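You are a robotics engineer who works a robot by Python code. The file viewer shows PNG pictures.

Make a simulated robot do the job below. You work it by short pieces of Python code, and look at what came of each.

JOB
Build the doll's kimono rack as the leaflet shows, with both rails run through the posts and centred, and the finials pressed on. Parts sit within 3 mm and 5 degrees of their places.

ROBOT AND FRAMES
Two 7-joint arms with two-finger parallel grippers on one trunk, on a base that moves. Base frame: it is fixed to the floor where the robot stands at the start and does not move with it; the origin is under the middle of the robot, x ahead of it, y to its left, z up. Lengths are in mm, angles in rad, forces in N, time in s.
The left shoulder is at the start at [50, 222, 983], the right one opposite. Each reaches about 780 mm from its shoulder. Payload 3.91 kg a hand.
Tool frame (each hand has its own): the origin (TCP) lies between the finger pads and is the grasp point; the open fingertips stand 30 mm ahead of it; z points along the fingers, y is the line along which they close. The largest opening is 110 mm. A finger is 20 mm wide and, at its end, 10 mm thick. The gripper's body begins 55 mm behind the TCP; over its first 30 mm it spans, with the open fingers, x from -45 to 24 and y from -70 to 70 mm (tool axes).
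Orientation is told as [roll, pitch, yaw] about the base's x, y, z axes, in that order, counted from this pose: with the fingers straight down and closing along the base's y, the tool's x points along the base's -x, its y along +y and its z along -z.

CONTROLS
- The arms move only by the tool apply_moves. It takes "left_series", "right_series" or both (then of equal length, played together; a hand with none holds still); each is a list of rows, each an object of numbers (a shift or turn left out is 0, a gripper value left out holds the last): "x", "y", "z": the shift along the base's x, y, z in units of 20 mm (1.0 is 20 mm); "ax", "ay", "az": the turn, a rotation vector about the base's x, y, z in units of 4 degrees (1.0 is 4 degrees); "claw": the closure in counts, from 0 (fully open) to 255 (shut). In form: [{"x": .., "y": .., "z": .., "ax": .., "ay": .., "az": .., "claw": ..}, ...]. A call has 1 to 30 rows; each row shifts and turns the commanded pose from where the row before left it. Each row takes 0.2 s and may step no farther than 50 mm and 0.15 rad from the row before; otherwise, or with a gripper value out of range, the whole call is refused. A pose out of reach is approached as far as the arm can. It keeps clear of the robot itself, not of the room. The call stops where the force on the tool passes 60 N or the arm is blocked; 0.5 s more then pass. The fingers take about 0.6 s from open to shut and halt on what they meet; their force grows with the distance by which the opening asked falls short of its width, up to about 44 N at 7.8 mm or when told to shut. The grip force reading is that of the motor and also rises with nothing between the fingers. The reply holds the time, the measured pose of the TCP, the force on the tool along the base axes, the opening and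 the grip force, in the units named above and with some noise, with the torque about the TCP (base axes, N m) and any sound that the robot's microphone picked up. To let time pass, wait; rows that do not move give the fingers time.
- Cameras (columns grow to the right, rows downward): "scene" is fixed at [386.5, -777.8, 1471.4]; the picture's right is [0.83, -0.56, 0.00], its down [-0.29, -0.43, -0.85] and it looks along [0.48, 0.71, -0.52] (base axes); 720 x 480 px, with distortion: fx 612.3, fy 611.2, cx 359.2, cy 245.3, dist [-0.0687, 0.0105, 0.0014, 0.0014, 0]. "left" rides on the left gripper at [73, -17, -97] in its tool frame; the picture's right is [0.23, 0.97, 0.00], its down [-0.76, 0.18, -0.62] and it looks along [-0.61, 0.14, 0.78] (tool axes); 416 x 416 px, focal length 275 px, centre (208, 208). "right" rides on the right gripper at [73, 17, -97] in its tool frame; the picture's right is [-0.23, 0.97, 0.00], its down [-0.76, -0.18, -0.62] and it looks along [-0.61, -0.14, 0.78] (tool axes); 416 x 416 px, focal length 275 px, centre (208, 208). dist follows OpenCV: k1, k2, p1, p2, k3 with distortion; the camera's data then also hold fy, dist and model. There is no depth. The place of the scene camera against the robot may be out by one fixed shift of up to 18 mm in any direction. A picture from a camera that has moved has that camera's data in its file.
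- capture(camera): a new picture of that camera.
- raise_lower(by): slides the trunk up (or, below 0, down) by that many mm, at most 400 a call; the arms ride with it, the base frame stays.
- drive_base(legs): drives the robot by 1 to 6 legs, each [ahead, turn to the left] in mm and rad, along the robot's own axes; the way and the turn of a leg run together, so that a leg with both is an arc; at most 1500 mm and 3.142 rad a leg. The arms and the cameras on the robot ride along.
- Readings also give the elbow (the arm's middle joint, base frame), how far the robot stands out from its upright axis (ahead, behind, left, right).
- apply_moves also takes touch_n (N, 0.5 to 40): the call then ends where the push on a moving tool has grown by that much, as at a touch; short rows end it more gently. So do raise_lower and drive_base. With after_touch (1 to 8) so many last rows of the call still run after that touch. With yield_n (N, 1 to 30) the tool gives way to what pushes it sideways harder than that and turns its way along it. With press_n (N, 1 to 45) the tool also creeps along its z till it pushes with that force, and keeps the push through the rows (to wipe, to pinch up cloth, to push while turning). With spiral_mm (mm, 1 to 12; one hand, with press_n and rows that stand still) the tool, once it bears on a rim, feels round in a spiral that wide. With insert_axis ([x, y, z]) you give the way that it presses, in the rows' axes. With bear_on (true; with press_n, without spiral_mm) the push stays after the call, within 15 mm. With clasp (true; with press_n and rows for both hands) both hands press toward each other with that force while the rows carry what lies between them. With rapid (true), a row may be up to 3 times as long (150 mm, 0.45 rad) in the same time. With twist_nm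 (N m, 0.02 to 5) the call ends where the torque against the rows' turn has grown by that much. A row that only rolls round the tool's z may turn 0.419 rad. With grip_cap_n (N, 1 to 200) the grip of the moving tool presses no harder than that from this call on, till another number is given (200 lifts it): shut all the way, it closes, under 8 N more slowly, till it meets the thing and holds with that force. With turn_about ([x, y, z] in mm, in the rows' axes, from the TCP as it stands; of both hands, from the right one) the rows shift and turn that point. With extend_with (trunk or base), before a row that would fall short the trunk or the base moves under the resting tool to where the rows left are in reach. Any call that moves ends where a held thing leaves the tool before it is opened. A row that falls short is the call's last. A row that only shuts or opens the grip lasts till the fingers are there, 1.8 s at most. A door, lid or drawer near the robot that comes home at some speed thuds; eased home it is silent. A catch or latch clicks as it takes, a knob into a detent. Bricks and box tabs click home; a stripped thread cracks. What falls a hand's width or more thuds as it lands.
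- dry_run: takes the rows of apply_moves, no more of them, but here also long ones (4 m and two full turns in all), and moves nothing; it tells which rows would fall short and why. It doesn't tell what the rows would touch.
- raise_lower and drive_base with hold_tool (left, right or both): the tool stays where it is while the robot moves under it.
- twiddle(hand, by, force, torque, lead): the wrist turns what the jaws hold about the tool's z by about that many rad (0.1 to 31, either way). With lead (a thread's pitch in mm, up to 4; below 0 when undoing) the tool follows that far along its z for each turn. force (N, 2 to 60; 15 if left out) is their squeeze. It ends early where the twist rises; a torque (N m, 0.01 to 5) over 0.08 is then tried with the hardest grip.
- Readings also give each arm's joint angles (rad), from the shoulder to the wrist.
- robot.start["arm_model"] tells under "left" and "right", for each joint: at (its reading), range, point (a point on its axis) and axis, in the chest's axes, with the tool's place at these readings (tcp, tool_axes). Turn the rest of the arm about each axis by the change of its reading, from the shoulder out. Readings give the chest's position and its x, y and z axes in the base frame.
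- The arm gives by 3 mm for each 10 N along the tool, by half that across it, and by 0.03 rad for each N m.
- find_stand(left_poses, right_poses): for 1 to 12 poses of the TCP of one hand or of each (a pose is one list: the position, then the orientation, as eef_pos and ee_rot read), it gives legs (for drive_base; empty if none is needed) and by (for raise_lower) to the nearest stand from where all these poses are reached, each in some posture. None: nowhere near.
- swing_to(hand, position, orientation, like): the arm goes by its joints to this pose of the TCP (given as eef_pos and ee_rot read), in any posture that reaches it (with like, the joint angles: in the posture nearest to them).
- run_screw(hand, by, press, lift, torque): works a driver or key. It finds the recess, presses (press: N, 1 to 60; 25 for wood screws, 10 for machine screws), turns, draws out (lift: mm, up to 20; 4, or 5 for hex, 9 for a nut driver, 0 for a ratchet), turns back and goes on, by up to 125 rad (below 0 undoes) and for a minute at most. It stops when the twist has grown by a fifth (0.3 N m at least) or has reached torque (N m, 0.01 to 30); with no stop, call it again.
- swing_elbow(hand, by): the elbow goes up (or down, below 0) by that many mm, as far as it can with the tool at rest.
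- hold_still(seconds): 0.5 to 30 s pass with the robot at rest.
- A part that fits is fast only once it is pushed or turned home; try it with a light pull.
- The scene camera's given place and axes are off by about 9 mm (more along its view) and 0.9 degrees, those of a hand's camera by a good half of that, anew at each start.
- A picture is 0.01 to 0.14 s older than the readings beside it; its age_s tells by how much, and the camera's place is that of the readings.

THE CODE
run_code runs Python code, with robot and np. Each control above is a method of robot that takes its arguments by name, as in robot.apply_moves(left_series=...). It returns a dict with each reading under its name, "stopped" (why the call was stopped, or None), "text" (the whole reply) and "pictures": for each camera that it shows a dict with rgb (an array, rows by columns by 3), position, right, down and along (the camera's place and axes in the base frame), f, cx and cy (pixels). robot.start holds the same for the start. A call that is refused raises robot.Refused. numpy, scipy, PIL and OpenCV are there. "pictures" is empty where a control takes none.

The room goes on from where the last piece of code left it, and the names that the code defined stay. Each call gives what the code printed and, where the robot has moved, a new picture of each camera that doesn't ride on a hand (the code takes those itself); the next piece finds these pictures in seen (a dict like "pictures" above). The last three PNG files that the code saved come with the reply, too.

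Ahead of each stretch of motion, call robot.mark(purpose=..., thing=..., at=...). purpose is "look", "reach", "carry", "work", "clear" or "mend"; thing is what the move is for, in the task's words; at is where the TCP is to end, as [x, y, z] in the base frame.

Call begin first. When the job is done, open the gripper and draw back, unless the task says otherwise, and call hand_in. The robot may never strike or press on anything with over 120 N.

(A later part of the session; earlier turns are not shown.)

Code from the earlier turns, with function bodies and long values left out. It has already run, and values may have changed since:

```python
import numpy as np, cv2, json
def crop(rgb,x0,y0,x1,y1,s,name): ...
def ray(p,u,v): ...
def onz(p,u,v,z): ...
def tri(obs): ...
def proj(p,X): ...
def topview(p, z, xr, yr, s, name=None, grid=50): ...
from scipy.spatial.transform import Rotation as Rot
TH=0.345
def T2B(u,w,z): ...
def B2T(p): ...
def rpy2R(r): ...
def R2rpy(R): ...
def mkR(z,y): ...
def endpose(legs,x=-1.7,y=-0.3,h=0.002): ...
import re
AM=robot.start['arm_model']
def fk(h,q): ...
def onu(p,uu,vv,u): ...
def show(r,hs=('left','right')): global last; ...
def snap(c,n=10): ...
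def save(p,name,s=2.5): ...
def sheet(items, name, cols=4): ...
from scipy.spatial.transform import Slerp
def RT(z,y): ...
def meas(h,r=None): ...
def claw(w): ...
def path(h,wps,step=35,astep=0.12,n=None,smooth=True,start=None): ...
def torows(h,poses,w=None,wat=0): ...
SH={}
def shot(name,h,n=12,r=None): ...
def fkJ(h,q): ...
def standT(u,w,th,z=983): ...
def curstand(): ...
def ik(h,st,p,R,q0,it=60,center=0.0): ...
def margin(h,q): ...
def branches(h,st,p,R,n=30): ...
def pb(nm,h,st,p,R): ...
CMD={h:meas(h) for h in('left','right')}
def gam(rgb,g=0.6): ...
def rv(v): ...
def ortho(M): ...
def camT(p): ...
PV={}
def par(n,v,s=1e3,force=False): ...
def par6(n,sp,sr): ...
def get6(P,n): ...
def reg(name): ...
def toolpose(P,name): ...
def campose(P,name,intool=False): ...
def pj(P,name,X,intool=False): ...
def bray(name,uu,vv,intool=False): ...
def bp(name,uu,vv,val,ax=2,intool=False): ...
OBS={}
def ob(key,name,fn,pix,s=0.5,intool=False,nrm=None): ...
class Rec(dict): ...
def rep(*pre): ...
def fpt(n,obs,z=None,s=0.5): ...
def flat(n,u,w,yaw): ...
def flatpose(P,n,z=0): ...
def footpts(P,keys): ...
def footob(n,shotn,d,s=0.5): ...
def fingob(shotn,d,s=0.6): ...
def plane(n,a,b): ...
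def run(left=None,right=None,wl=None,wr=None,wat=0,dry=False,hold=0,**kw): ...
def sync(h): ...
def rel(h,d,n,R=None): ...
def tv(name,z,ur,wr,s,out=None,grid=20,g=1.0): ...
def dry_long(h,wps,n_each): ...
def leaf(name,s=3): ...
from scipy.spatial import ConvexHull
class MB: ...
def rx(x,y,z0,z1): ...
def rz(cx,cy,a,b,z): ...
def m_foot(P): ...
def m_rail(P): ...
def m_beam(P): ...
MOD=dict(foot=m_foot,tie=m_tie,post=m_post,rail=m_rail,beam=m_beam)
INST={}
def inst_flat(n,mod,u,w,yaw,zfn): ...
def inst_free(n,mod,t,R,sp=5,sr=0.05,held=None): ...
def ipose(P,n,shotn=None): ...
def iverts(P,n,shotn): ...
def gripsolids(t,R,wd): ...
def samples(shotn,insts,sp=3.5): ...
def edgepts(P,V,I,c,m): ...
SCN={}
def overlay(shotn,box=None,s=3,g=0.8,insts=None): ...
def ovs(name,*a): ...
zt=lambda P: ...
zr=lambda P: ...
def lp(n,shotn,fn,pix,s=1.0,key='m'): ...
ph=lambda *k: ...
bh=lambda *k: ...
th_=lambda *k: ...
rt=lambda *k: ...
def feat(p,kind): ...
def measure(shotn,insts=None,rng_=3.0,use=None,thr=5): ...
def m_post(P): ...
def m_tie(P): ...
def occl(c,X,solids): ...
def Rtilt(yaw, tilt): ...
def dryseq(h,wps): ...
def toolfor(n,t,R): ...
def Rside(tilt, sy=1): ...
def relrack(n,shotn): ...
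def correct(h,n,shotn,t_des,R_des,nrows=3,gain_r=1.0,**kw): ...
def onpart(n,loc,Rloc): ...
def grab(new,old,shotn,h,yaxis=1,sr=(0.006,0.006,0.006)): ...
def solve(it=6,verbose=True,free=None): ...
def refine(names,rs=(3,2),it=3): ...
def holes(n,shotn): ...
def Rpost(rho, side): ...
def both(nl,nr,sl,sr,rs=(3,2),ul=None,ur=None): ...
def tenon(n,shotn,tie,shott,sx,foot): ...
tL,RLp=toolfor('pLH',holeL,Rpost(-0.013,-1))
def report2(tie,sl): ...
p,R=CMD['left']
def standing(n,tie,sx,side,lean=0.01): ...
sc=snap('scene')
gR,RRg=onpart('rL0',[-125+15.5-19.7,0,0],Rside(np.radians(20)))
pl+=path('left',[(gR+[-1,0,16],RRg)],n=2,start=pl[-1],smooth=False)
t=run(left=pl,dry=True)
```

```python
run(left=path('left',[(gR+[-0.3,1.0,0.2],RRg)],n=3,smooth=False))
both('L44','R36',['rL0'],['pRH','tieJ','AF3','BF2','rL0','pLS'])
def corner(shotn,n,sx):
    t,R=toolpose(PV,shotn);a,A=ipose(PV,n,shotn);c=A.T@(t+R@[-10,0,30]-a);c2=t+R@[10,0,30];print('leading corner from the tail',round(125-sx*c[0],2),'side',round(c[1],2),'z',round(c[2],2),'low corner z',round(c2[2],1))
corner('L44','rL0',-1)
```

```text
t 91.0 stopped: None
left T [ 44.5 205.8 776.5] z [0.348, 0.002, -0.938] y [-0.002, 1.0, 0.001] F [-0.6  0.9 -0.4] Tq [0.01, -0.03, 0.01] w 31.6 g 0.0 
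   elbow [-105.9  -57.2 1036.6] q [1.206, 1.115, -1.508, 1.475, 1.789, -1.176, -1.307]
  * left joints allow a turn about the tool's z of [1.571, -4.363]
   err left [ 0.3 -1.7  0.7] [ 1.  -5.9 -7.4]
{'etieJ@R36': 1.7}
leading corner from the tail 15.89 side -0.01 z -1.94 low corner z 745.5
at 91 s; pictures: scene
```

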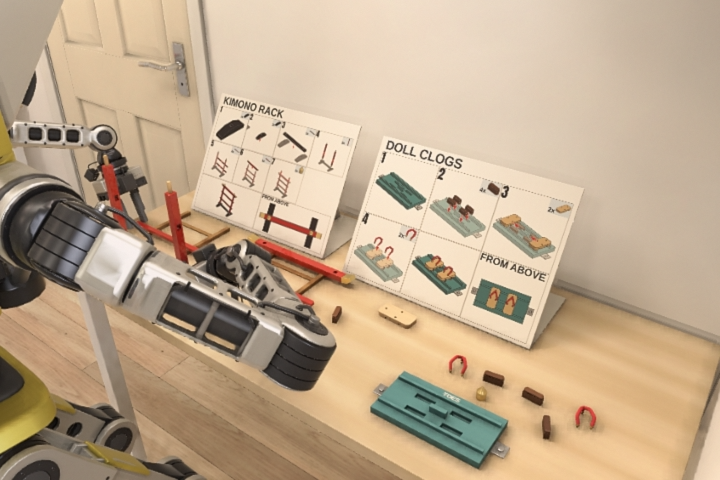

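```python
run(left=rel('left',[0,0,0],1),wl=0)
both('L45','R37',None,None,rs=None)
grab('rLH','rL0','L45','left',sr=(0.008,0.01,0.008))
robot.mark(purpose='carry',thing='first rail to the lower slots',at=list(map(float,T2B(-85,65,832))))
run(left=rel('left',[-6,0,22],3))
both('L46','R38',None,None,rs=None)
SCN['L45']=(['rLH'],None);SCN['R37']=(['pRH','tieJ','AF3','BF2','rLH','pLS'],None)
refine(['L45','R37']);rep('rLH')
SCN['L46']=(['rLH'],None);SCN['R38']=(['pRH','tieJ','AF3','BF2','rLH','pLS'],None)
ovs('a.png',('L46',(130,120,290,290),6),('R38',(20,110,230,230),6))
```

```text
t 91.5 stopped: None
left T [ 44.4 205.8 776.5] z [0.348, 0.002, -0.938] y [-0.002, 1.0, 0.001] F [ 0.1  0.2 -0.8] Tq [-0.03, -0.03, -0.02] w 10.8 g 43.9 
   elbow [-105.9  -57.2 1036.6] q [1.206, 1.115, -1.508, 1.475, 1.789, -1.176, -1.307]
  * left_mean force [0.14, -0.08, 0.09]
  * right_mean force [-0.21, -0.21, 0.14]
  * left joints allow a turn about the tool's z of [1.571, -4.363]
   err left [ 0.2 -1.7  0.7] [ 1.  -5.9 -7.4]
t 92.6 stopped: None
left T [ 38.  207.5 798.9] z [0.345, 0.001, -0.939] y [-0.003, 1.0, 0.0] F [-0.4  0.7 -0.3] Tq [-0.05, 0.01, 0.06] w 10.8 g 44.3 
   elbow [-108.2  -64.1 1045.1] q [1.239, 1.138, -1.485, 1.487, 1.798, -1.232, -1.304]
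  * left joints allow a turn about the tool's z of [1.571, -4.363]
   err left [-0.2 -0.   1.1] [ 0.  -2.9 -6.7]
rLH.rx=-0.0002(0.0069)  rLH.ry=0.0028(0.0020)  rLH.rz=-0.0097(0.0033)  rLH.x=0.32(0.28)  rLH.y=-0.14(0.11)  rLH.z=-0.57(0.44)
at 93 s; pictures: scene, a.png
```

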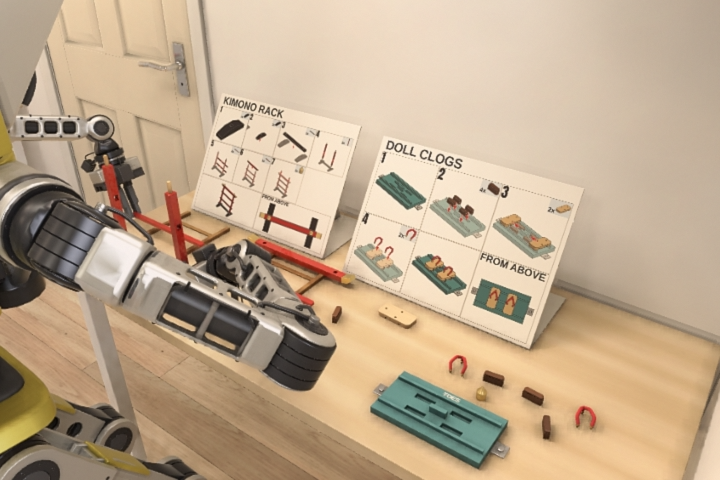

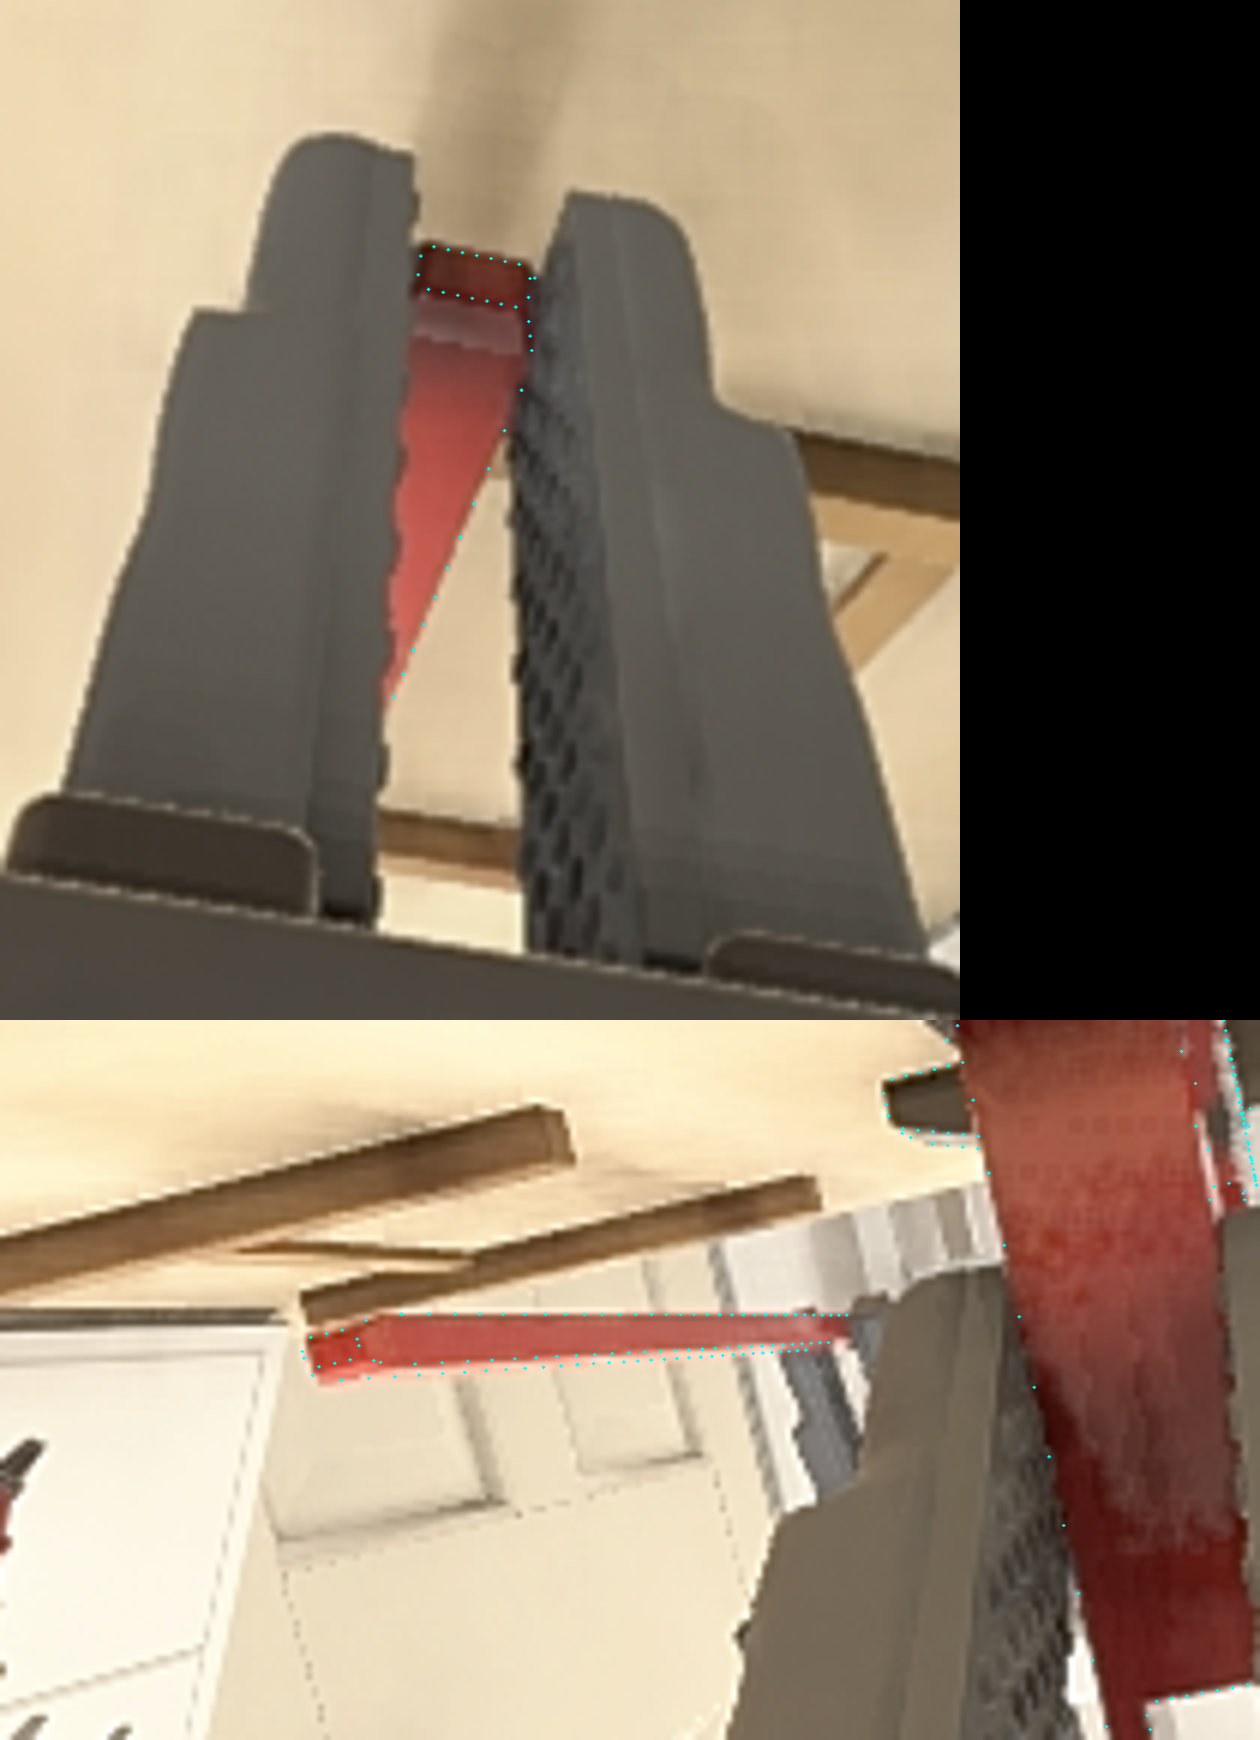

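```python
refine(['L46','R38']);rep('rLH')
def slots(nL,nR,k,shotR=None,shotL=None):
    a,A=ipose(PV,nL,shotL);b,B=ipose(PV,nR,shotR);h=PV['post.h%d'%k]
    return a+A@[h,0,0],b+B@[h,0,0]
sL,sR=slots('pLS','pRH',1,'R38');print(sL,sR)
ax=(sR-sL)/np.linalg.norm(sR-sL);Rrail=np.stack([ax,np.cross(np.cross(ax,[0,0,1]),ax),np.cross(ax,[0,0,1])],1);Rrail=ortho(Rrail);print(np.round(Rrail,4).tolist())
tipW=np.array([218,212,826.]);tW,RW=toolfor('rLH',tipW-125*ax,Rrail);print(tW,np.round(RW,3).tolist())
c,C=campose(PV,'R38');gs=[ConvexHull(g).equations for g in gripsolids(*toolpose(PV,'R38'),15)]
print(occl(c,np.array([tipW-ax*s_ for s_ in(0,30,60,100,150,200)]),gs),pj(PV,'R38',tipW))
p,R=CMD['left'];a,A=INST['rLH'][1](PV);c0=p+R@a;R0_=R@A;c1=tipW-125*ax
fs=np.cumsum([0.5]+[1]*11+[0.5]);fs/=fs[-1];sl=Slerp([0,1],Rot.from_matrix([R0_,Rrail]))
pl=[toolfor('rLH',c0+(c1-c0)*f+[0,0,12*np.sin(np.pi*f)],sl(f).as_matrix()) for f in fs]
s_end=toolfor('rLH',(sL+sR)/2,Rrail);s_st=toolfor('rLH',sL-ax*(8+6+125),Rrail);print(s_st[0],s_end[0])
t=run(left=pl+path('left',[s_st,s_end],n=14,start=pl[-1]),dry=True)
if 'fall short' not in t:
    run(left=pl)
    INST['rLH0']=INST['rLH']
    def regrab(new,old,sp=0.3,sr=(0.005,0.005,0.01)):
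        a,A=INST[old][1](PV);tip=np.array([0,0,22.]);h=INST[old][2]
        inst_free(new,INST[old][0],[0,0,0],np.eye(3),sp=sp,sr=sr,held=h)
        def f(P): d,E=get6(P,new);return tip+d+E@(a-tip),E@A
        INST[new]=(INST[old][0],f,h)
    regrab('rLH2','rLH')
    both('L47','R39',['rLH2','pLS','tieJ','BF2'],['pRH','tieJ','AF3','BF2','rLH2','pLS'],rs=None)
    ovs('a.png',('L47',None,3),('R39',(20,140,230,260),6))
```

```text
rLH.rx=0.0026(0.0066)  rLH.ry=0.0036(0.0015)  rLH.rz=-0.0100(0.0028)  rLH.x=0.48(0.24)  rLH.y=-0.15(0.10)  rLH.z=-0.74(0.38)
[184.9  90.3 831.9] [384.6  88.1 832.3]
[[0.9999, -0.0019, -0.0111], [-0.0111, 0.0, -0.9999], [0.0019, 1.0, -0.0]]
[-35.7 193.1 825.6] [[-0.933, 0.007, 0.361], [0.36, -0.006, 0.933], [0.008, 1.0, 0.003]]
[False  True  True  True  True  True] [[123.2 206.7]]
[-82.8  71.5 831.5] [156.   68.9 831.9]
dry 27 rows: left hand would fall short: row 22, 23, 24, 25, 26, 27 (row 22: the arm would meet the robot's body; short by 6.0 mm and 0.0 rad; another posture of the arm reaches the last pose; with extend_with the robot looks for a place from which the rows are in reach)
at 93 s; pictures: scene
```

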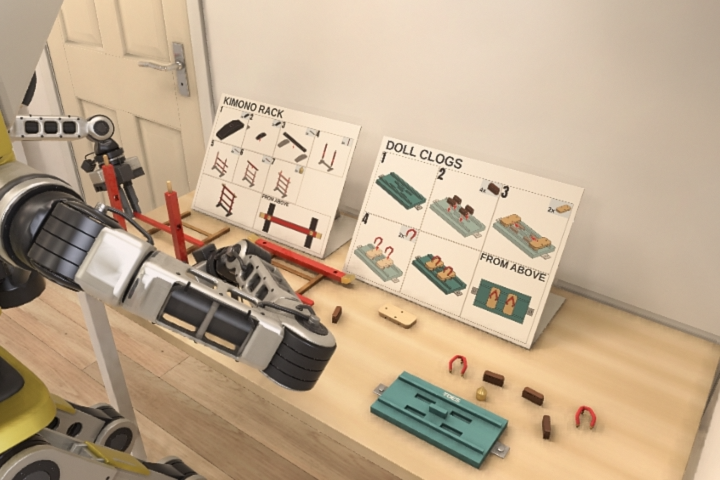

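```python
st=curstand();print(st[0],last['robot x, y, heading'][2]-TH)
def sim(h,poses,q=None,st=None,every=2,center=0.05):
    st=st or curstand();q=np.array(last[h+'_joint angles']) if q is None else np.array(q)
    for i,(p,R) in enumerate(poses):
        q,e,pts=ik(h,st,p,R,q,it=14,center=center)
        if i%every==0 or e>1 or i==len(poses)-1: print(i+1,p.round(),np.round(q,2).tolist(),round(e,1),'elbow',pts[3].round())
    return q
full=pl+path('left',[s_st,s_end],n=14,start=pl[-1])
sim('left',full)
def swivel(h,st,p,R,q0,n=40,step=0.15):
    lim=np.array(AM[h]['range']);out=[]
    for sg in(-1,1):
        q=np.array(q0);q,e,pts=ik(h,st,p,R,q);prev=None
        for i in range(n):
            J=fkJ(h,q)[3];nv=np.linalg.svd(J)[2][-1]
            nv=nv*(np.sign(nv@prev) if prev is not None else sg*np.sign(nv[0]));prev=nv
            q2,e,pts=ik(h,st,p,R,q+step*nv)
            if e>0.5 or margin(h,q2)<0.01: break
            q=q2
            if i%3==0: out.append((sg*(i+1),np.round(q,2).tolist(),pts[3].round().tolist()))
    for o in sorted(out): print('   ',o)
pb('end','left',st,*s_end);pb('start','left',st,*s_st)
```

```text
[ 375.2 -249.2 1087.9] -0.008999999999999952
1 [ 35. 206. 801.] [1.23, 1.19, -1.48, 1.55, 1.77, -1.17, -1.3] 0.0 elbow [-115.  -74. 1047.]
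3 [ 23. 202. 814.] [1.18, 1.36, -1.46, 1.74, 1.7, -0.89, -1.34] 0.0 elbow [-133. -119. 1059.]
5 [ 11. 198. 823.] [1.1, 1.5, -1.48, 1.87, 1.64, -0.57, -1.42] 0.0 elbow [-142. -158. 1072.]
7 [ -2. 195. 828.] [1.03, 1.59, -1.54, 1.92, 1.71, -0.2, -1.64] 0.0 elbow [-144. -182. 1081.]
9 [-14. 193. 830.] [1.28, 1.61, -1.94, 1.89, 1.17, 0.2, -1.25] 0.1 elbow [-145. -190. 1079.]
11 [-26. 193. 828.] [1.21, 1.55, -2.04, 1.78, 1.29, 0.62, -1.48] 0.0 elbow [-143. -175. 1071.]
13 [-36. 193. 826.] [1.13, 1.46, -2.07, 1.66, 1.32, 0.93, -1.54] 0.0 elbow [-140. -152. 1057.]
15 [-51. 153. 828.] [1.08, 1.55, -2.08, 1.7, 1.24, 0.99, -1.52] 0.0 elbow [-144. -179. 1069.]
17 [-72. 100. 830.] [1.02, 1.67, -2.11, 1.73, 1.16, 1.09, -1.48] 0.0 elbow [-145. -210. 1085.]
19 [-57.  71. 832.] [0.97, 1.72, -2.13, 1.82, 1.15, 1.13, -1.55] 0.0 elbow [-144. -223. 1094.]
21 [ -0.  71. 832.] [0.95, 1.68, -2.14, 1.99, 1.26, 1.1, -1.78] 0.0 elbow [-144. -214. 1088.]
23 [ 57.  70. 832.] [0.92, 1.59, -2.15, 2.13, 1.4, 1.1, -2.02] 0.0 elbow [-144. -193. 1073.]
25 [113.  69. 832.] [0.88, 1.45, -2.15, 2.23, 1.55, 1.15, -2.27] 0.0 elbow [-140. -162. 1046.]
27 [156.  69. 832.] [0.83, 1.32, -2.12, 2.29, 1.66, 1.21, -2.45] 0.0 elbow [-130. -135. 1019.]
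end
    ('F', '+', 1) 0.2 [2.77, 1.86, 2.35, 2.29, 1.53, 0.9, -2.46] [-127. -218.  990.]
    ('F', '-', 1) 0.19 [2.77, 1.86, 2.34, 2.29, -1.62, -0.9, 0.68] [-128. -218.  990.]
    ('N', '+', -1) 0.23 [-0.84, 0.64, -0.04, 2.29, 0.72, 0.24, -1.9] [ -25. -361.  914.]
    ('N', '+', 1) 0.23 [-0.84, 0.53, 0.02, 2.29, 0.23, 0.19, -1.45] [  -0. -374.  903.]
    ('N', '-', -1) 0.23 [-0.79, 0.92, -0.21, 2.29, -1.87, -0.5, 0.79] [ -83. -311.  946.]
    ('N', '-', 1) 0.23 [-0.83, 0.35, 0.11, 2.29, 2.41, -0.24, 2.59] [  49. -389.  885.]
start
    ('F', '+', -1) 0.71 [-0.1, 1.7, -1.19, 1.74, 1.26, 1.3, -1.52] [-144. -185. 1108.]
    ('F', '-', -1) 0.7 [-0.14, 1.71, -1.15, 1.74, -1.88, -1.31, 1.62] [-144. -183. 1109.]
    ('N', '+', 1) 0.68 [-0.44, 0.27, 0.9, 1.74, -1.09, 1.14, 0.07] [  57. -306.  827.]
    ('N', '-', 1) 0.28 [2.64, 1.4, 2.29, 1.74, -1.82, -1.37, 1.6] [-142. -166. 1113.]
at 93 s; pictures: none, as the robot has not moved
```

```python
def railpath(tip1,n,via=(0,0,12),froll=lambda f:f):
    p,R=CMD['left'];a,A=INST['rLH'][1](PV);c0=p+R@a;c1=np.array(tip1)-125*ax
    fs=np.cumsum([0.5]+[1]*(n-2)+[0.5]);fs/=fs[-1];sl=Slerp([0,1],Rot.from_matrix([R@A,Rrail]))
    return [toolfor('rLH',c0+(c1-c0)*f+np.array(via)*np.sin(np.pi*f),sl(froll(f)).as_matrix()) for f in fs]
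def short(t): 
    m=re.search(r'\(row (\d+): ([^;]*);',t);return m.groups() if m else 'ok'
def dr(h,ps): return short(robot.dry_run(**{h+'_series':torows(h,ps)})['text'])
for tip1,via in (((218,212,826),(0,0,12)),((218,212,826),(0,0,70)),((218,212,826),(40,30,20)),((218,212,826),(-60,0,0)),((160,120,832),(-20,30,20)),((218,230,880),(0,0,0))):
    a_=railpath(tip1,12,via);b_=path('left',[s_st],n=4,start=a_[-1],smooth=False);c_=path('left',[s_end],n=14,start=b_[-1],smooth=False)
    print(tip1,via,dr('left',a_+b_+c_))
for dw in(40,80,120):
    a_=railpath((218,212,826),12);o=np.array([0,dw,0]);b_=path('left',[(s_st[0]+o,s_st[1])],n=4,start=a_[-1],smooth=False);c_=path('left',[(s_end[0]+o,s_end[1])],n=14,start=b_[-1],smooth=False)
    print('farther by',dw,dr('left',a_+b_+c_))
for dz in(-100,-50,80):
    a_=railpath((218,212,826),12);o=np.array([0,0,dz]);b_=path('left',[(s_st[0]+o,s_st[1])],n=4,start=a_[-1],smooth=False);c_=path('left',[(s_end[0]+o,s_end[1])],n=14,start=b_[-1],smooth=False)
    print('higher by',dz,dr('left',a_+b_+c_))
```

```text
(218, 212, 826) (0, 0, 12) ('23', "the arm would meet the robot's body")
(218, 212, 826) (0, 0, 70) ('23', "the arm would meet the robot's body")
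(218, 212, 826) (40, 30, 20) ok
(218, 212, 826) (-60, 0, 0) ('23', "the arm would meet the robot's body")
(160, 120, 832) (-20, 30, 20) ('23', "the arm would meet the robot's body")
(218, 230, 880) (0, 0, 0) ('23', "the arm would meet the robot's body")
farther by 40 ('28', "the arm would meet the robot's body")
farther by 80 ok
farther by 120 ok
higher by -100 ('13', 'joint 7 at its end (1 is at the shoulder)')
higher by -50 ('14', 'joint 7 at its end (1 is at the shoulder)')
higher by 80 ('29', 'joint 4 at its end (1 is at the shoulder)')
at 93 s; pictures: scene
```

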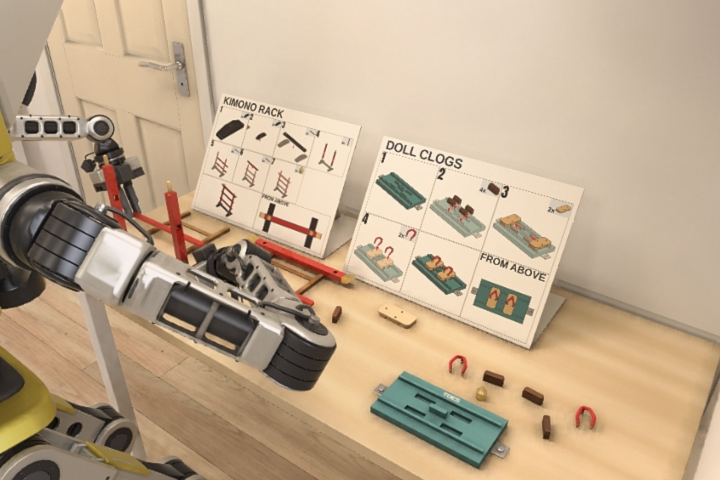

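```python
res={}
for tip1,via in (((292,212,826),(0,0,10)),((292,225,826),(0,0,10)),((292,200,826),(0,0,10)),((275,212,826),(0,0,10)),((305,215,830),(0,0,10))):
    a_=railpath(tip1,13,via);b_=path('left',[toolfor('rLH',np.array([165,150,832])-125*ax,Rrail),s_st],n=6,start=a_[-1],smooth=False);c_=path('left',[s_end],n=11,start=b_[-1],smooth=False)
    res[tip1]=dr('left',a_+b_+c_);print(tip1,via,res[tip1])
def regrab(new,old,sp=0.3,sr=(0.005,0.005,0.01)):
    a,A=INST[old][1](PV);tip=np.array([0,0,22.]);h=INST[old][2]
    inst_free(new,INST[old][0],[0,0,0],np.eye(3),sp=sp,sr=sr,held=h)
    def f(P): d,E=get6(P,new);return tip+d+E@(a-tip),E@A
    INST[new]=(INST[old][0],f,h)
if all(v=='ok' for v in res.values()):
    run(left=railpath((292,215,826),13,(0,0,10)))
    regrab('rLH2','rLH')
    both('L47','R39',['rLH2','pLS','tieJ','BF2'],['pRH','tieJ','AF3','BF2','rLH2','pLS'],rs=None)
    ovs('a.png',('L47',None,3),('R39',(20,140,230,260),6))
```

```text
(292, 212, 826) (0, 0, 10) ok
(292, 225, 826) (0, 0, 10) ok
(292, 200, 826) (0, 0, 10) ok
(275, 212, 826) (0, 0, 10) ok
(305, 215, 830) (0, 0, 10) ok
t 96.7 stopped: None
left T [ 37.2 195.3 825.7] z [0.362, 0.932, 0.001] y [0.009, -0.005, 1.0] F [-0.5  0.3  0.7] Tq [-0.0, 0.02, 0.04] w 10.8 g 43.8 
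   elbow [ -65.  -256.   896.9] q [-0.41, 0.836, 0.023, 1.833, 0.063, 0.278, -0.881]
  * left joints allow a turn about the tool's z of [3.142, -4.712]
   err left [-1.1 -0.7  0.1] [-1.2  2.4 -1.4]
at 97 s; pictures: scene, a.png
```

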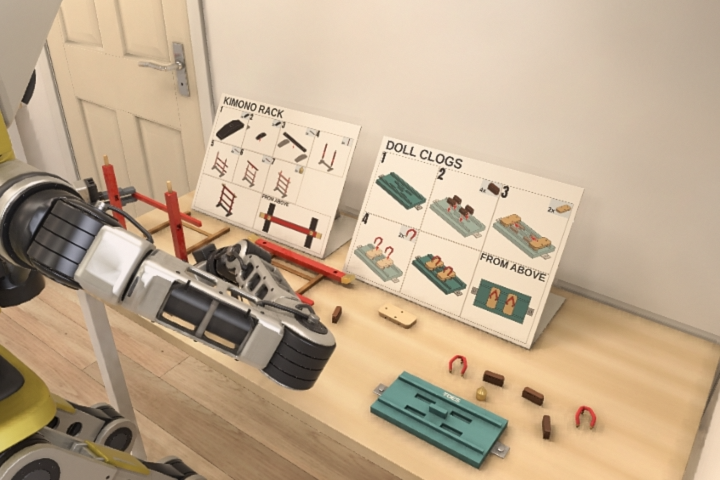

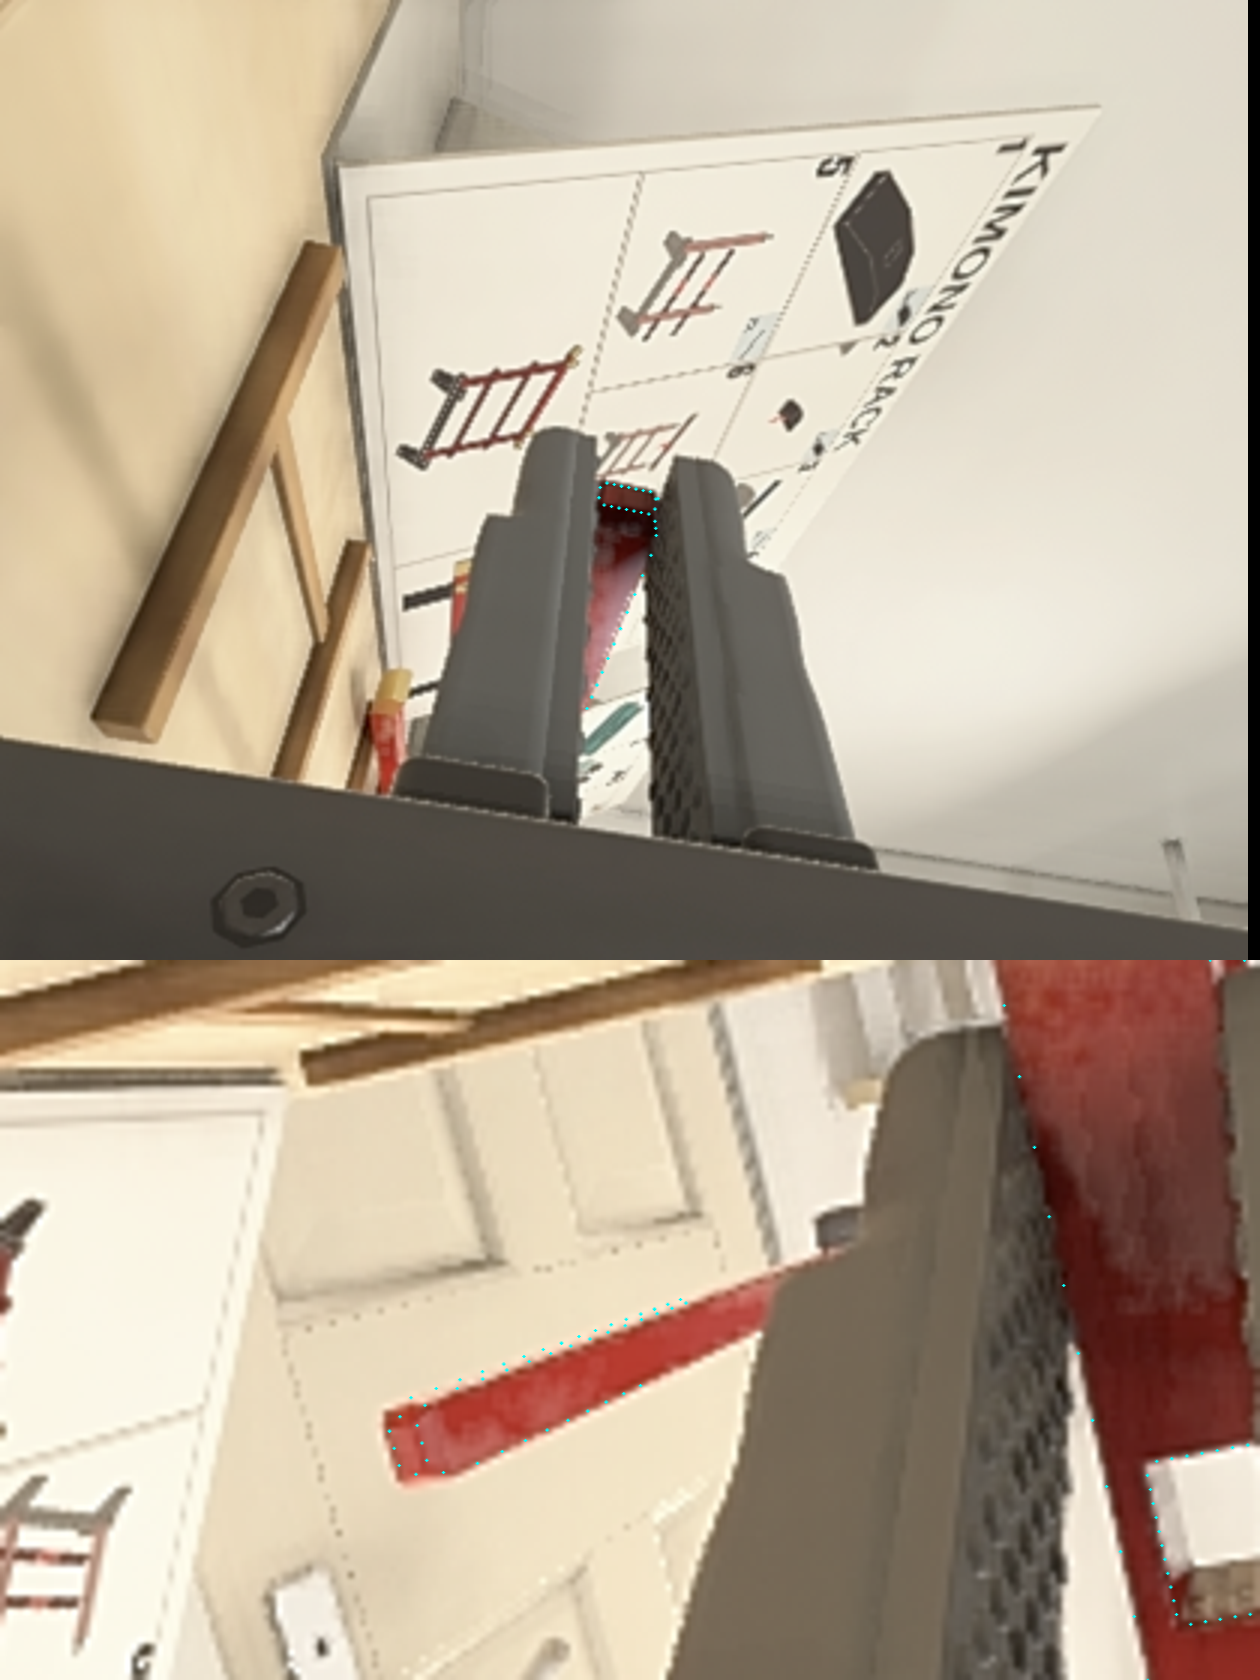

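```python
def flow(a,b,box=None):
    A=cv2.cvtColor(SH[a]['rgb'],cv2.COLOR_RGB2GRAY);B=cv2.cvtColor(SH[b]['rgb'],cv2.COLOR_RGB2GRAY)
    B=np.clip((B-B.mean())*A.std()/B.std()+A.mean(),0,255).astype(np.uint8)
    m=np.zeros_like(A);m[5:130,5:-5]=255;m[130:240,5:90]=255;m[130:240,320:-5]=255
    p=cv2.goodFeaturesToTrack(A,80,0.03,8,mask=m);q,s_,e=cv2.calcOpticalFlowPyrLK(A,B,p,None,winSize=(15,15),maxLevel=1);d=(q-p)[s_[:,0]>0,0]
    return np.round(np.median(d,0),2).tolist(),round(float(np.median(np.abs(d-np.median(d,0)))),2)
for n in('R34','R35','R36','R37','R38'): print(n,flow(n,'R39'))
def same(a,b,sp=0.1,sr=0.0004):
    def f(P):
        t,R=toolpose(P,a);u,Q=toolpose(P,b);M=R@Q.T;return np.concatenate([(t-u)/sp,np.array([M[2,1],M[0,2],M[1,0]])/sr])
    OBS['same'+a+'@'+b]=f
for n in('R34','R35','R36','R37','R38'):
    if np.abs(flow(n,'R39')[0]).max()<0.2: same(n,'R39')
refine(['L47','R39'],(3,2));rep('rLH2')
def railpose(n,shotn,sgn=1):
    t,R=ipose(PV,n,shotn);print('tip',np.round(t+sgn*125*R[:,0],2).tolist(),'tail',np.round(t-sgn*125*R[:,0],2).tolist(),'dir',np.round(R[:,0],4).tolist(),'roll',round(float(R[1,1]),4));return t,R
railpose('rLH2','L47');railpose('rLH','L47')
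sL,sR=slots('pLS','pRH',1,'R39');print(sL,sR)
ax=(sR-sL)/np.linalg.norm(sR-sL);Rrail=ortho(np.stack([ax,np.cross(np.cross(ax,[0,0,1]),ax),np.cross(ax,[0,0,1])],1))
s_end=toolfor('rLH2',(sL+sR)/2,Rrail);s_st=toolfor('rLH2',sL-ax*(8+6+125),Rrail)
b_=path('left',[toolfor('rLH2',np.array([163,150,832])-125*ax,Rrail),s_st],n=10,smooth=False);c_=path('left',[s_end],n=16,start=b_[-1],smooth=False)
print(dr('left',b_+c_));sim('left',b_+c_,every=3,center=0)
ovs('a.png',('R39',(60,170,170,240),10))
```

```text
R34 ([-0.14000000059604645, 0.09000000357627869], 0.16)
R35 ([-0.009999999776482582, 0.10000000149011612], 0.17)
R36 ([0.029999999329447746, 0.07999999821186066], 0.14)
R37 ([0.019999999552965164, 0.09000000357627869], 0.14)
R38 ([-0.009999999776482582, 0.09000000357627869], 0.12)
rLH2.rx=-0.0001(0.0048)  rLH2.ry=0.0015(0.0026)  rLH2.rz=-0.0019(0.0028)  rLH2.x=0.18(0.18)  rLH2.y=0.05(0.10)  rLH2.z=0.10(0.26)
tip [291.52, 214.06, 825.72] tail [41.54, 216.84, 825.4] dir [0.9999, -0.0111, 0.0013] roll 0.0027
tip [291.74, 213.48, 825.19] tail [41.76, 216.7, 825.38] dir [0.9999, -0.0129, -0.0008] roll 0.0018
[184.9  90.3 831.9] [384.6  88.  832.3]
ok
1 [ 20. 187. 826.] [-0.47, 0.86, 0.08, 1.81, 0.08, 0.34, -0.87] 0.0 elbow [ -73. -265.  910.]
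4 [-35. 159. 829.] [-0.64, 0.93, 0.23, 1.74, 0.12, 0.51, -0.81] 0.0 elbow [ -88. -284.  939.]
7 [-89. 132. 832.] [-0.78, 0.97, 0.36, 1.61, 0.14, 0.69, -0.76] 0.0 elbow [ -97. -295.  963.]
10 [-83.  71. 831.] [-1.01, 0.86, 0.51, 1.72, 0.11, 0.76, -0.79] 0.0 elbow [ -80. -344.  977.]
13 [-38.  71. 832.] [-1.01, 0.8, 0.47, 1.87, 0.1, 0.64, -0.85] 0.0 elbow [ -67. -357.  969.]
16 [  7.  70. 832.] [-0.99, 0.73, 0.41, 2.0, 0.07, 0.53, -0.91] 0.0 elbow [ -53. -366.  957.]
19 [ 52.  70. 832.] [-0.95, 0.66, 0.32, 2.11, 0.03, 0.43, -0.98] 0.0 elbow [ -36. -373.  943.]
22 [ 96.  69. 832.] [-0.91, 0.59, 0.21, 2.19, -0.01, 0.32, -1.05] 0.0 elbow [ -17. -377.  925.]
25 [141.  69. 832.] [-0.86, 0.51, 0.08, 2.26, -0.07, 0.23, -1.12] 0.0 elbow [   6. -379.  907.]
26 [156.  69. 832.] [-0.84, 0.48, 0.04, 2.27, -0.09, 0.2, -1.15] 0.0 elbow [  15. -379.  900.]
at 97 s; pictures: scene, a.png
```

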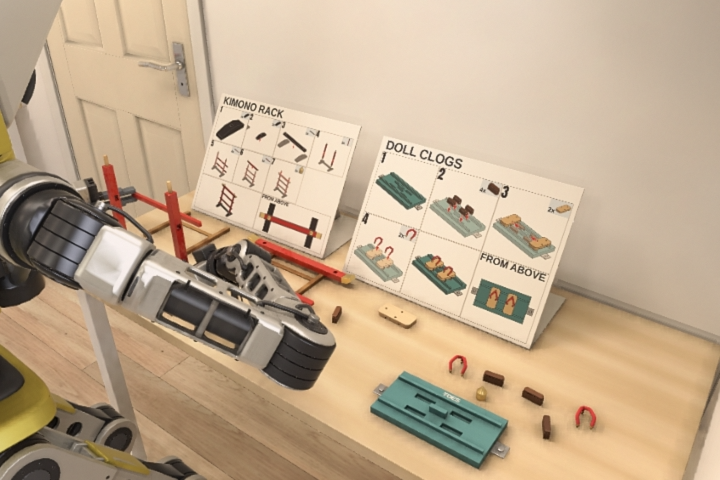

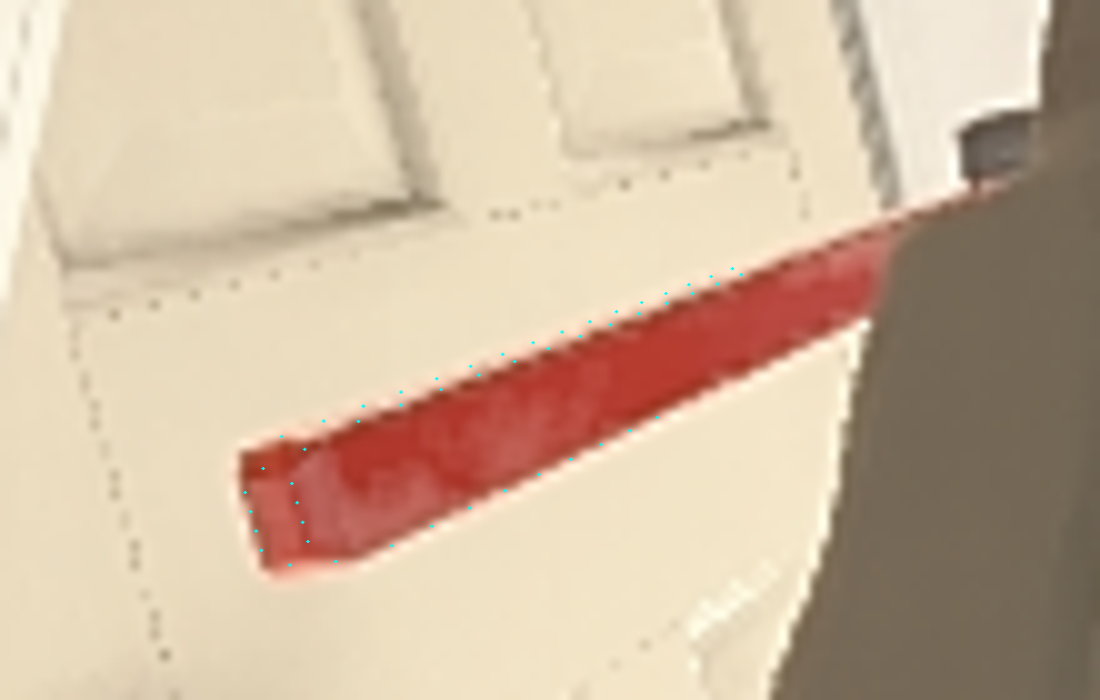

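```python
def m_rest(P):
    m=MB();s_=P['rest.sp']/2;a=P['rest.a']/2;l=P['rest.l']/2;h=P['rest.h']
    for sx in(-1,1): m.loft([rz(sx*s_,0,a,l,0),rz(sx*s_,0,a,l,h)])
    return m
MOD['rest']=m_rest;par('rest.sp',140,2);par('rest.a',10,1);par('rest.l',142,5)
print(bp('L34',241/3,(1340-960)/3,750.5),bp('L34',917/3,(1487-960)/3,750.5),bp('R15',1002/3,(1335-960)/3,750.5),bp('R15',319/3,(1481-960)/3,750.5))
s_st=toolfor('rLH2',sL-ax*(8+7+125)+[0,0,-0.3],Rrail)
b_=path('left',[toolfor('rLH2',np.array([160,150,832])-125*ax,Rrail),toolfor('rLH2',sL-ax*(8+20+125)+[0,10,0],Rrail)],n=8);b_+=path('left',[toolfor('rLH2',sL-ax*(8+16+125),Rrail),s_st],n=3,start=b_[-1],smooth=False)
run(left=b_)
both('L48','R40',['rLH2','pLS','tieJ','BF2'],['pRH','tieJ','AF3','BF2','rLH2','pLS'],rs=None)
railpose('rLH2','L48');print(sL)
sc=snap('scene');sc['cam']='scene';sc['reading']=SH['L48']['reading'];sc['other']='L48';SH['S3']=sc;reg('S3');SCN['S3']=(['pLS','rLH2'],None)
ovs('a.png',('L48',None,3),('S3',(60,160,200,260),8))
```

```text
[ 99.5 189.8 750.5] [ 98.3 328.4 750.5] [403.8 331.4 750.5] [405.2 193.2 750.5]
t 99.3 stopped: None
left T [-83.8  70.6 832.1] z [0.362, 0.932, 0.007] y [0.01, -0.012, 1.0] F [-0.4 -0.4  0.2] Tq [0.01, 0.03, 0.01] w 10.8 g 44.1 
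   elbow [ -77.8 -345.6  971.3] q [-0.984, 0.845, 0.513, 1.721, 0.079, 0.757, -0.763]
  * left joints allow a turn about the tool's z of [3.142, -4.014]
   err left [-0.  -0.9  0.9] [5.2 2.1 0.4]
tip [169.8, 89.91, 831.91] tail [-80.19, 92.75, 831.99] dir [0.9999, -0.0114, -0.0003] roll -0.0047
[184.9  90.3 831.9]
at 99 s; pictures: scene, a.png
```

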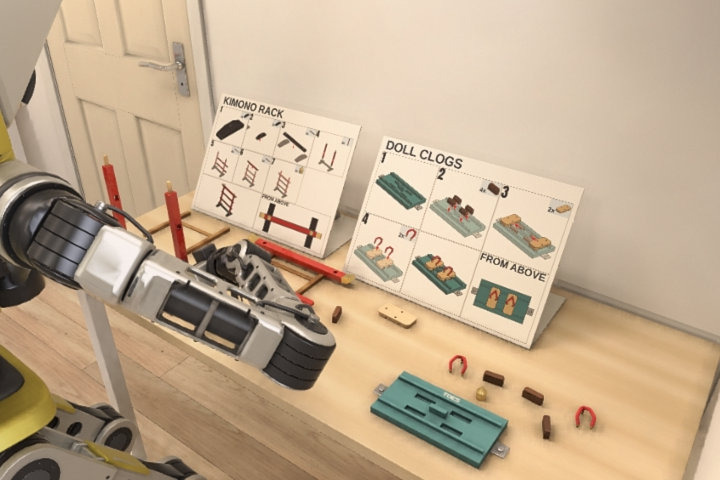

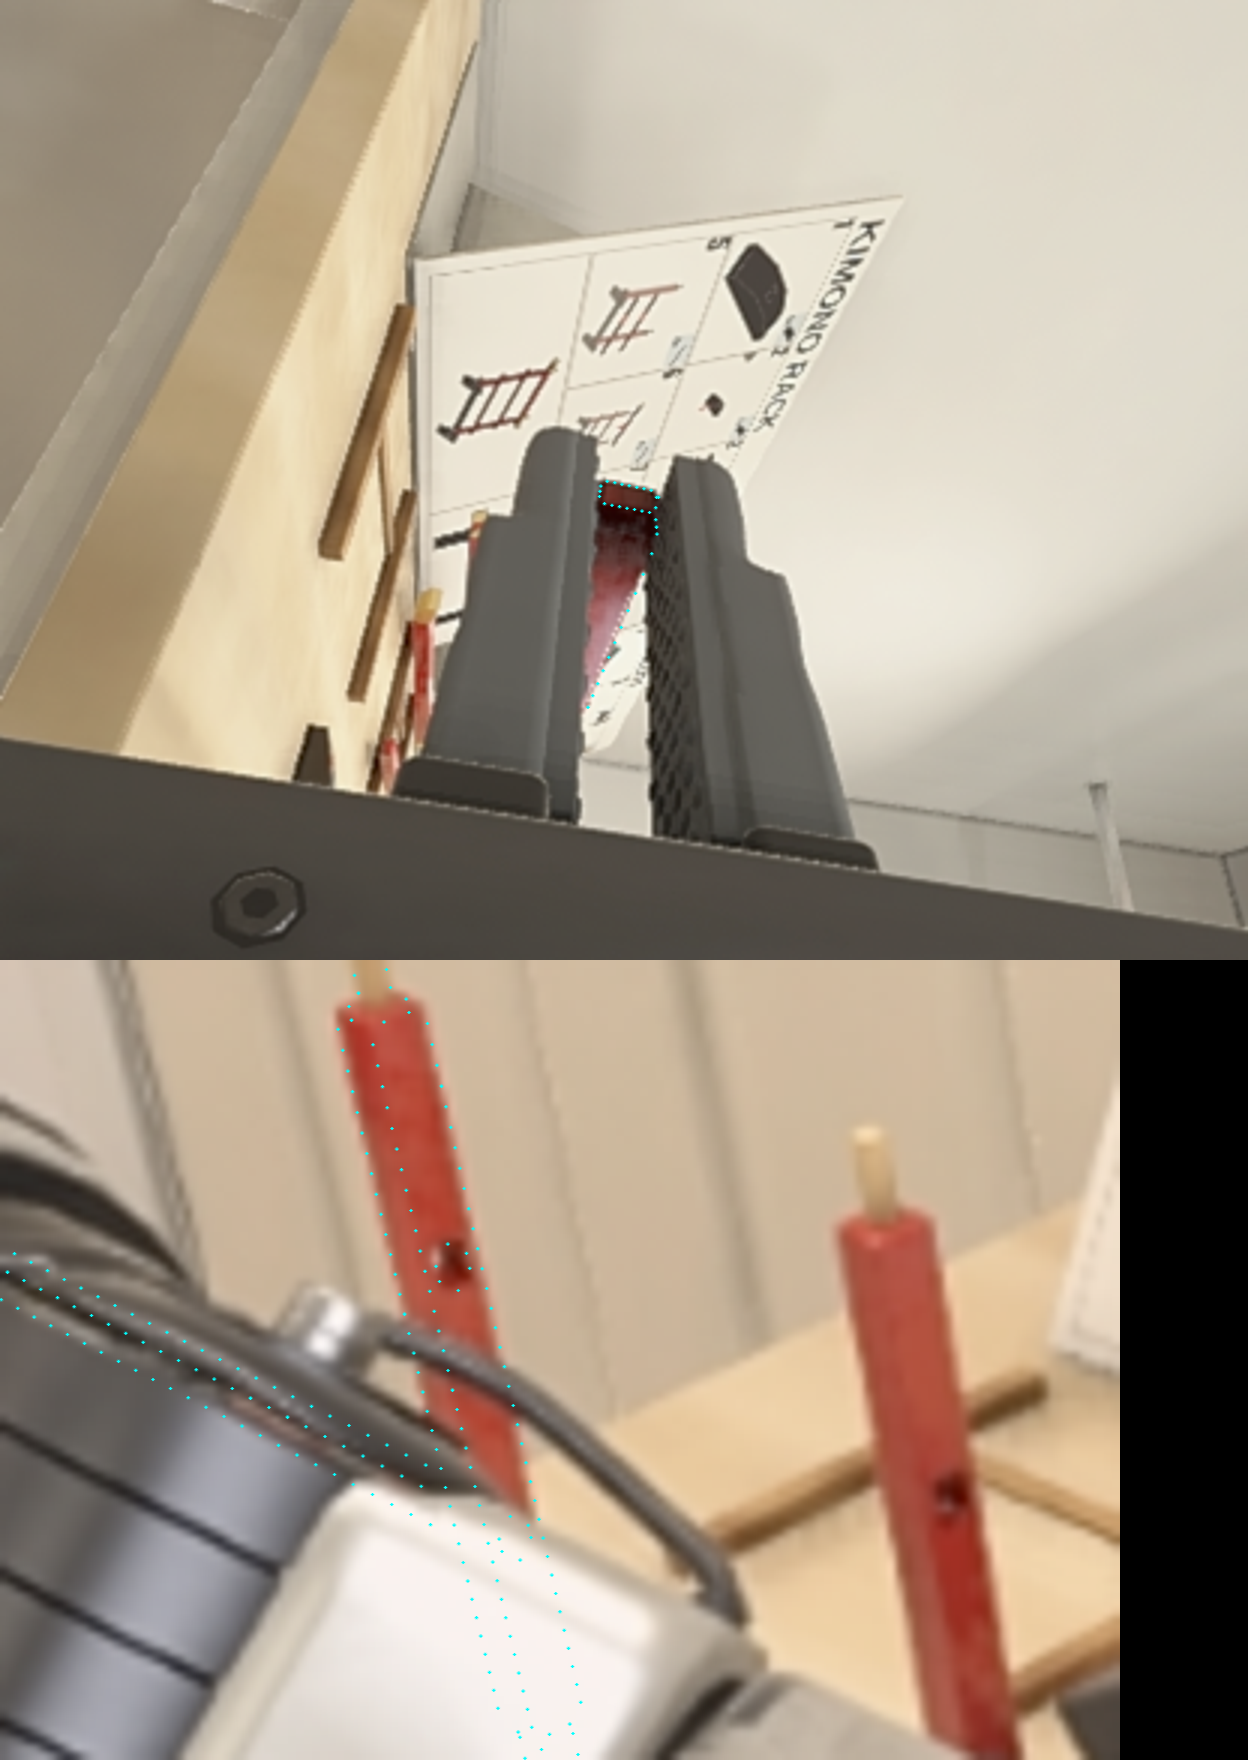

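```python
robot.mark(purpose='work',thing='first rail through both posts',at=list(map(float,T2B(*s_end[0]))))
p,R=CMD['left']
pl=path('left',[(p+ax*4+[0,0.4,0],R)],n=1,smooth=False);pl+=path('left',[(p+ax*16+[0,0.4,0],R)],n=5,start=pl[-1],smooth=False);pl+=path('left',[(p+ax*36+[0,0.4,0],R)],n=4,start=pl[-1],smooth=False)
r=run(left=pl,touch_n=2.5)
both('L49','R41',['rLH2','pLS','tieJ','BF2'],['pRH','tieJ','AF3','BF2','rLH2','pLS'],rs=None)
railpose('rLH2','L49')
def sshot(nm,other,ins):
    sc=snap('scene');sc['cam']='scene';sc['reading']=SH[other]['reading'];sc['other']=other;SH[nm]=sc;reg(nm);SCN[nm]=(ins,None)
sshot('S4','L49',['pLS','rLH2'])
ovs('a.png',('L49',(0,100,300,300),4),('S4',(60,160,200,260),8))
```

```text
t 101.1 stopped: stopped in row 7 (left hand): the force on the tool changed by as much as was asked; the commanded pose now lies on the row's line, as far along as the tool got
left T [-72.6  70.4 830.3] z [0.362, 0.932, 0.007] y [0.008, -0.011, 1.0] F [-0.4 -0.5  0.3] Tq [0.0, -0.05, 0.03] w 10.8 g 44.2 
   elbow [ -75.2 -347.   970.2] q [-0.988, 0.826, 0.506, 1.761, 0.07, 0.728, -0.771]
  * left joints allow a turn about the tool's z of [3.142, -4.014]
  * stopped in row 7 (left hand) the force on the tool changed by as much as was asked; the commanded pose now lies on the row's line, as far along as the tool got
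   err left [-24.8  -1.   -0.9] [ 4.1 -0.7  0.4]
tip [181.17, 89.28, 831.38] tail [-68.82, 92.01, 830.75] dir [0.9999, -0.0109, 0.0025] roll -0.0048
at 101 s; pictures: scene, a.png
```

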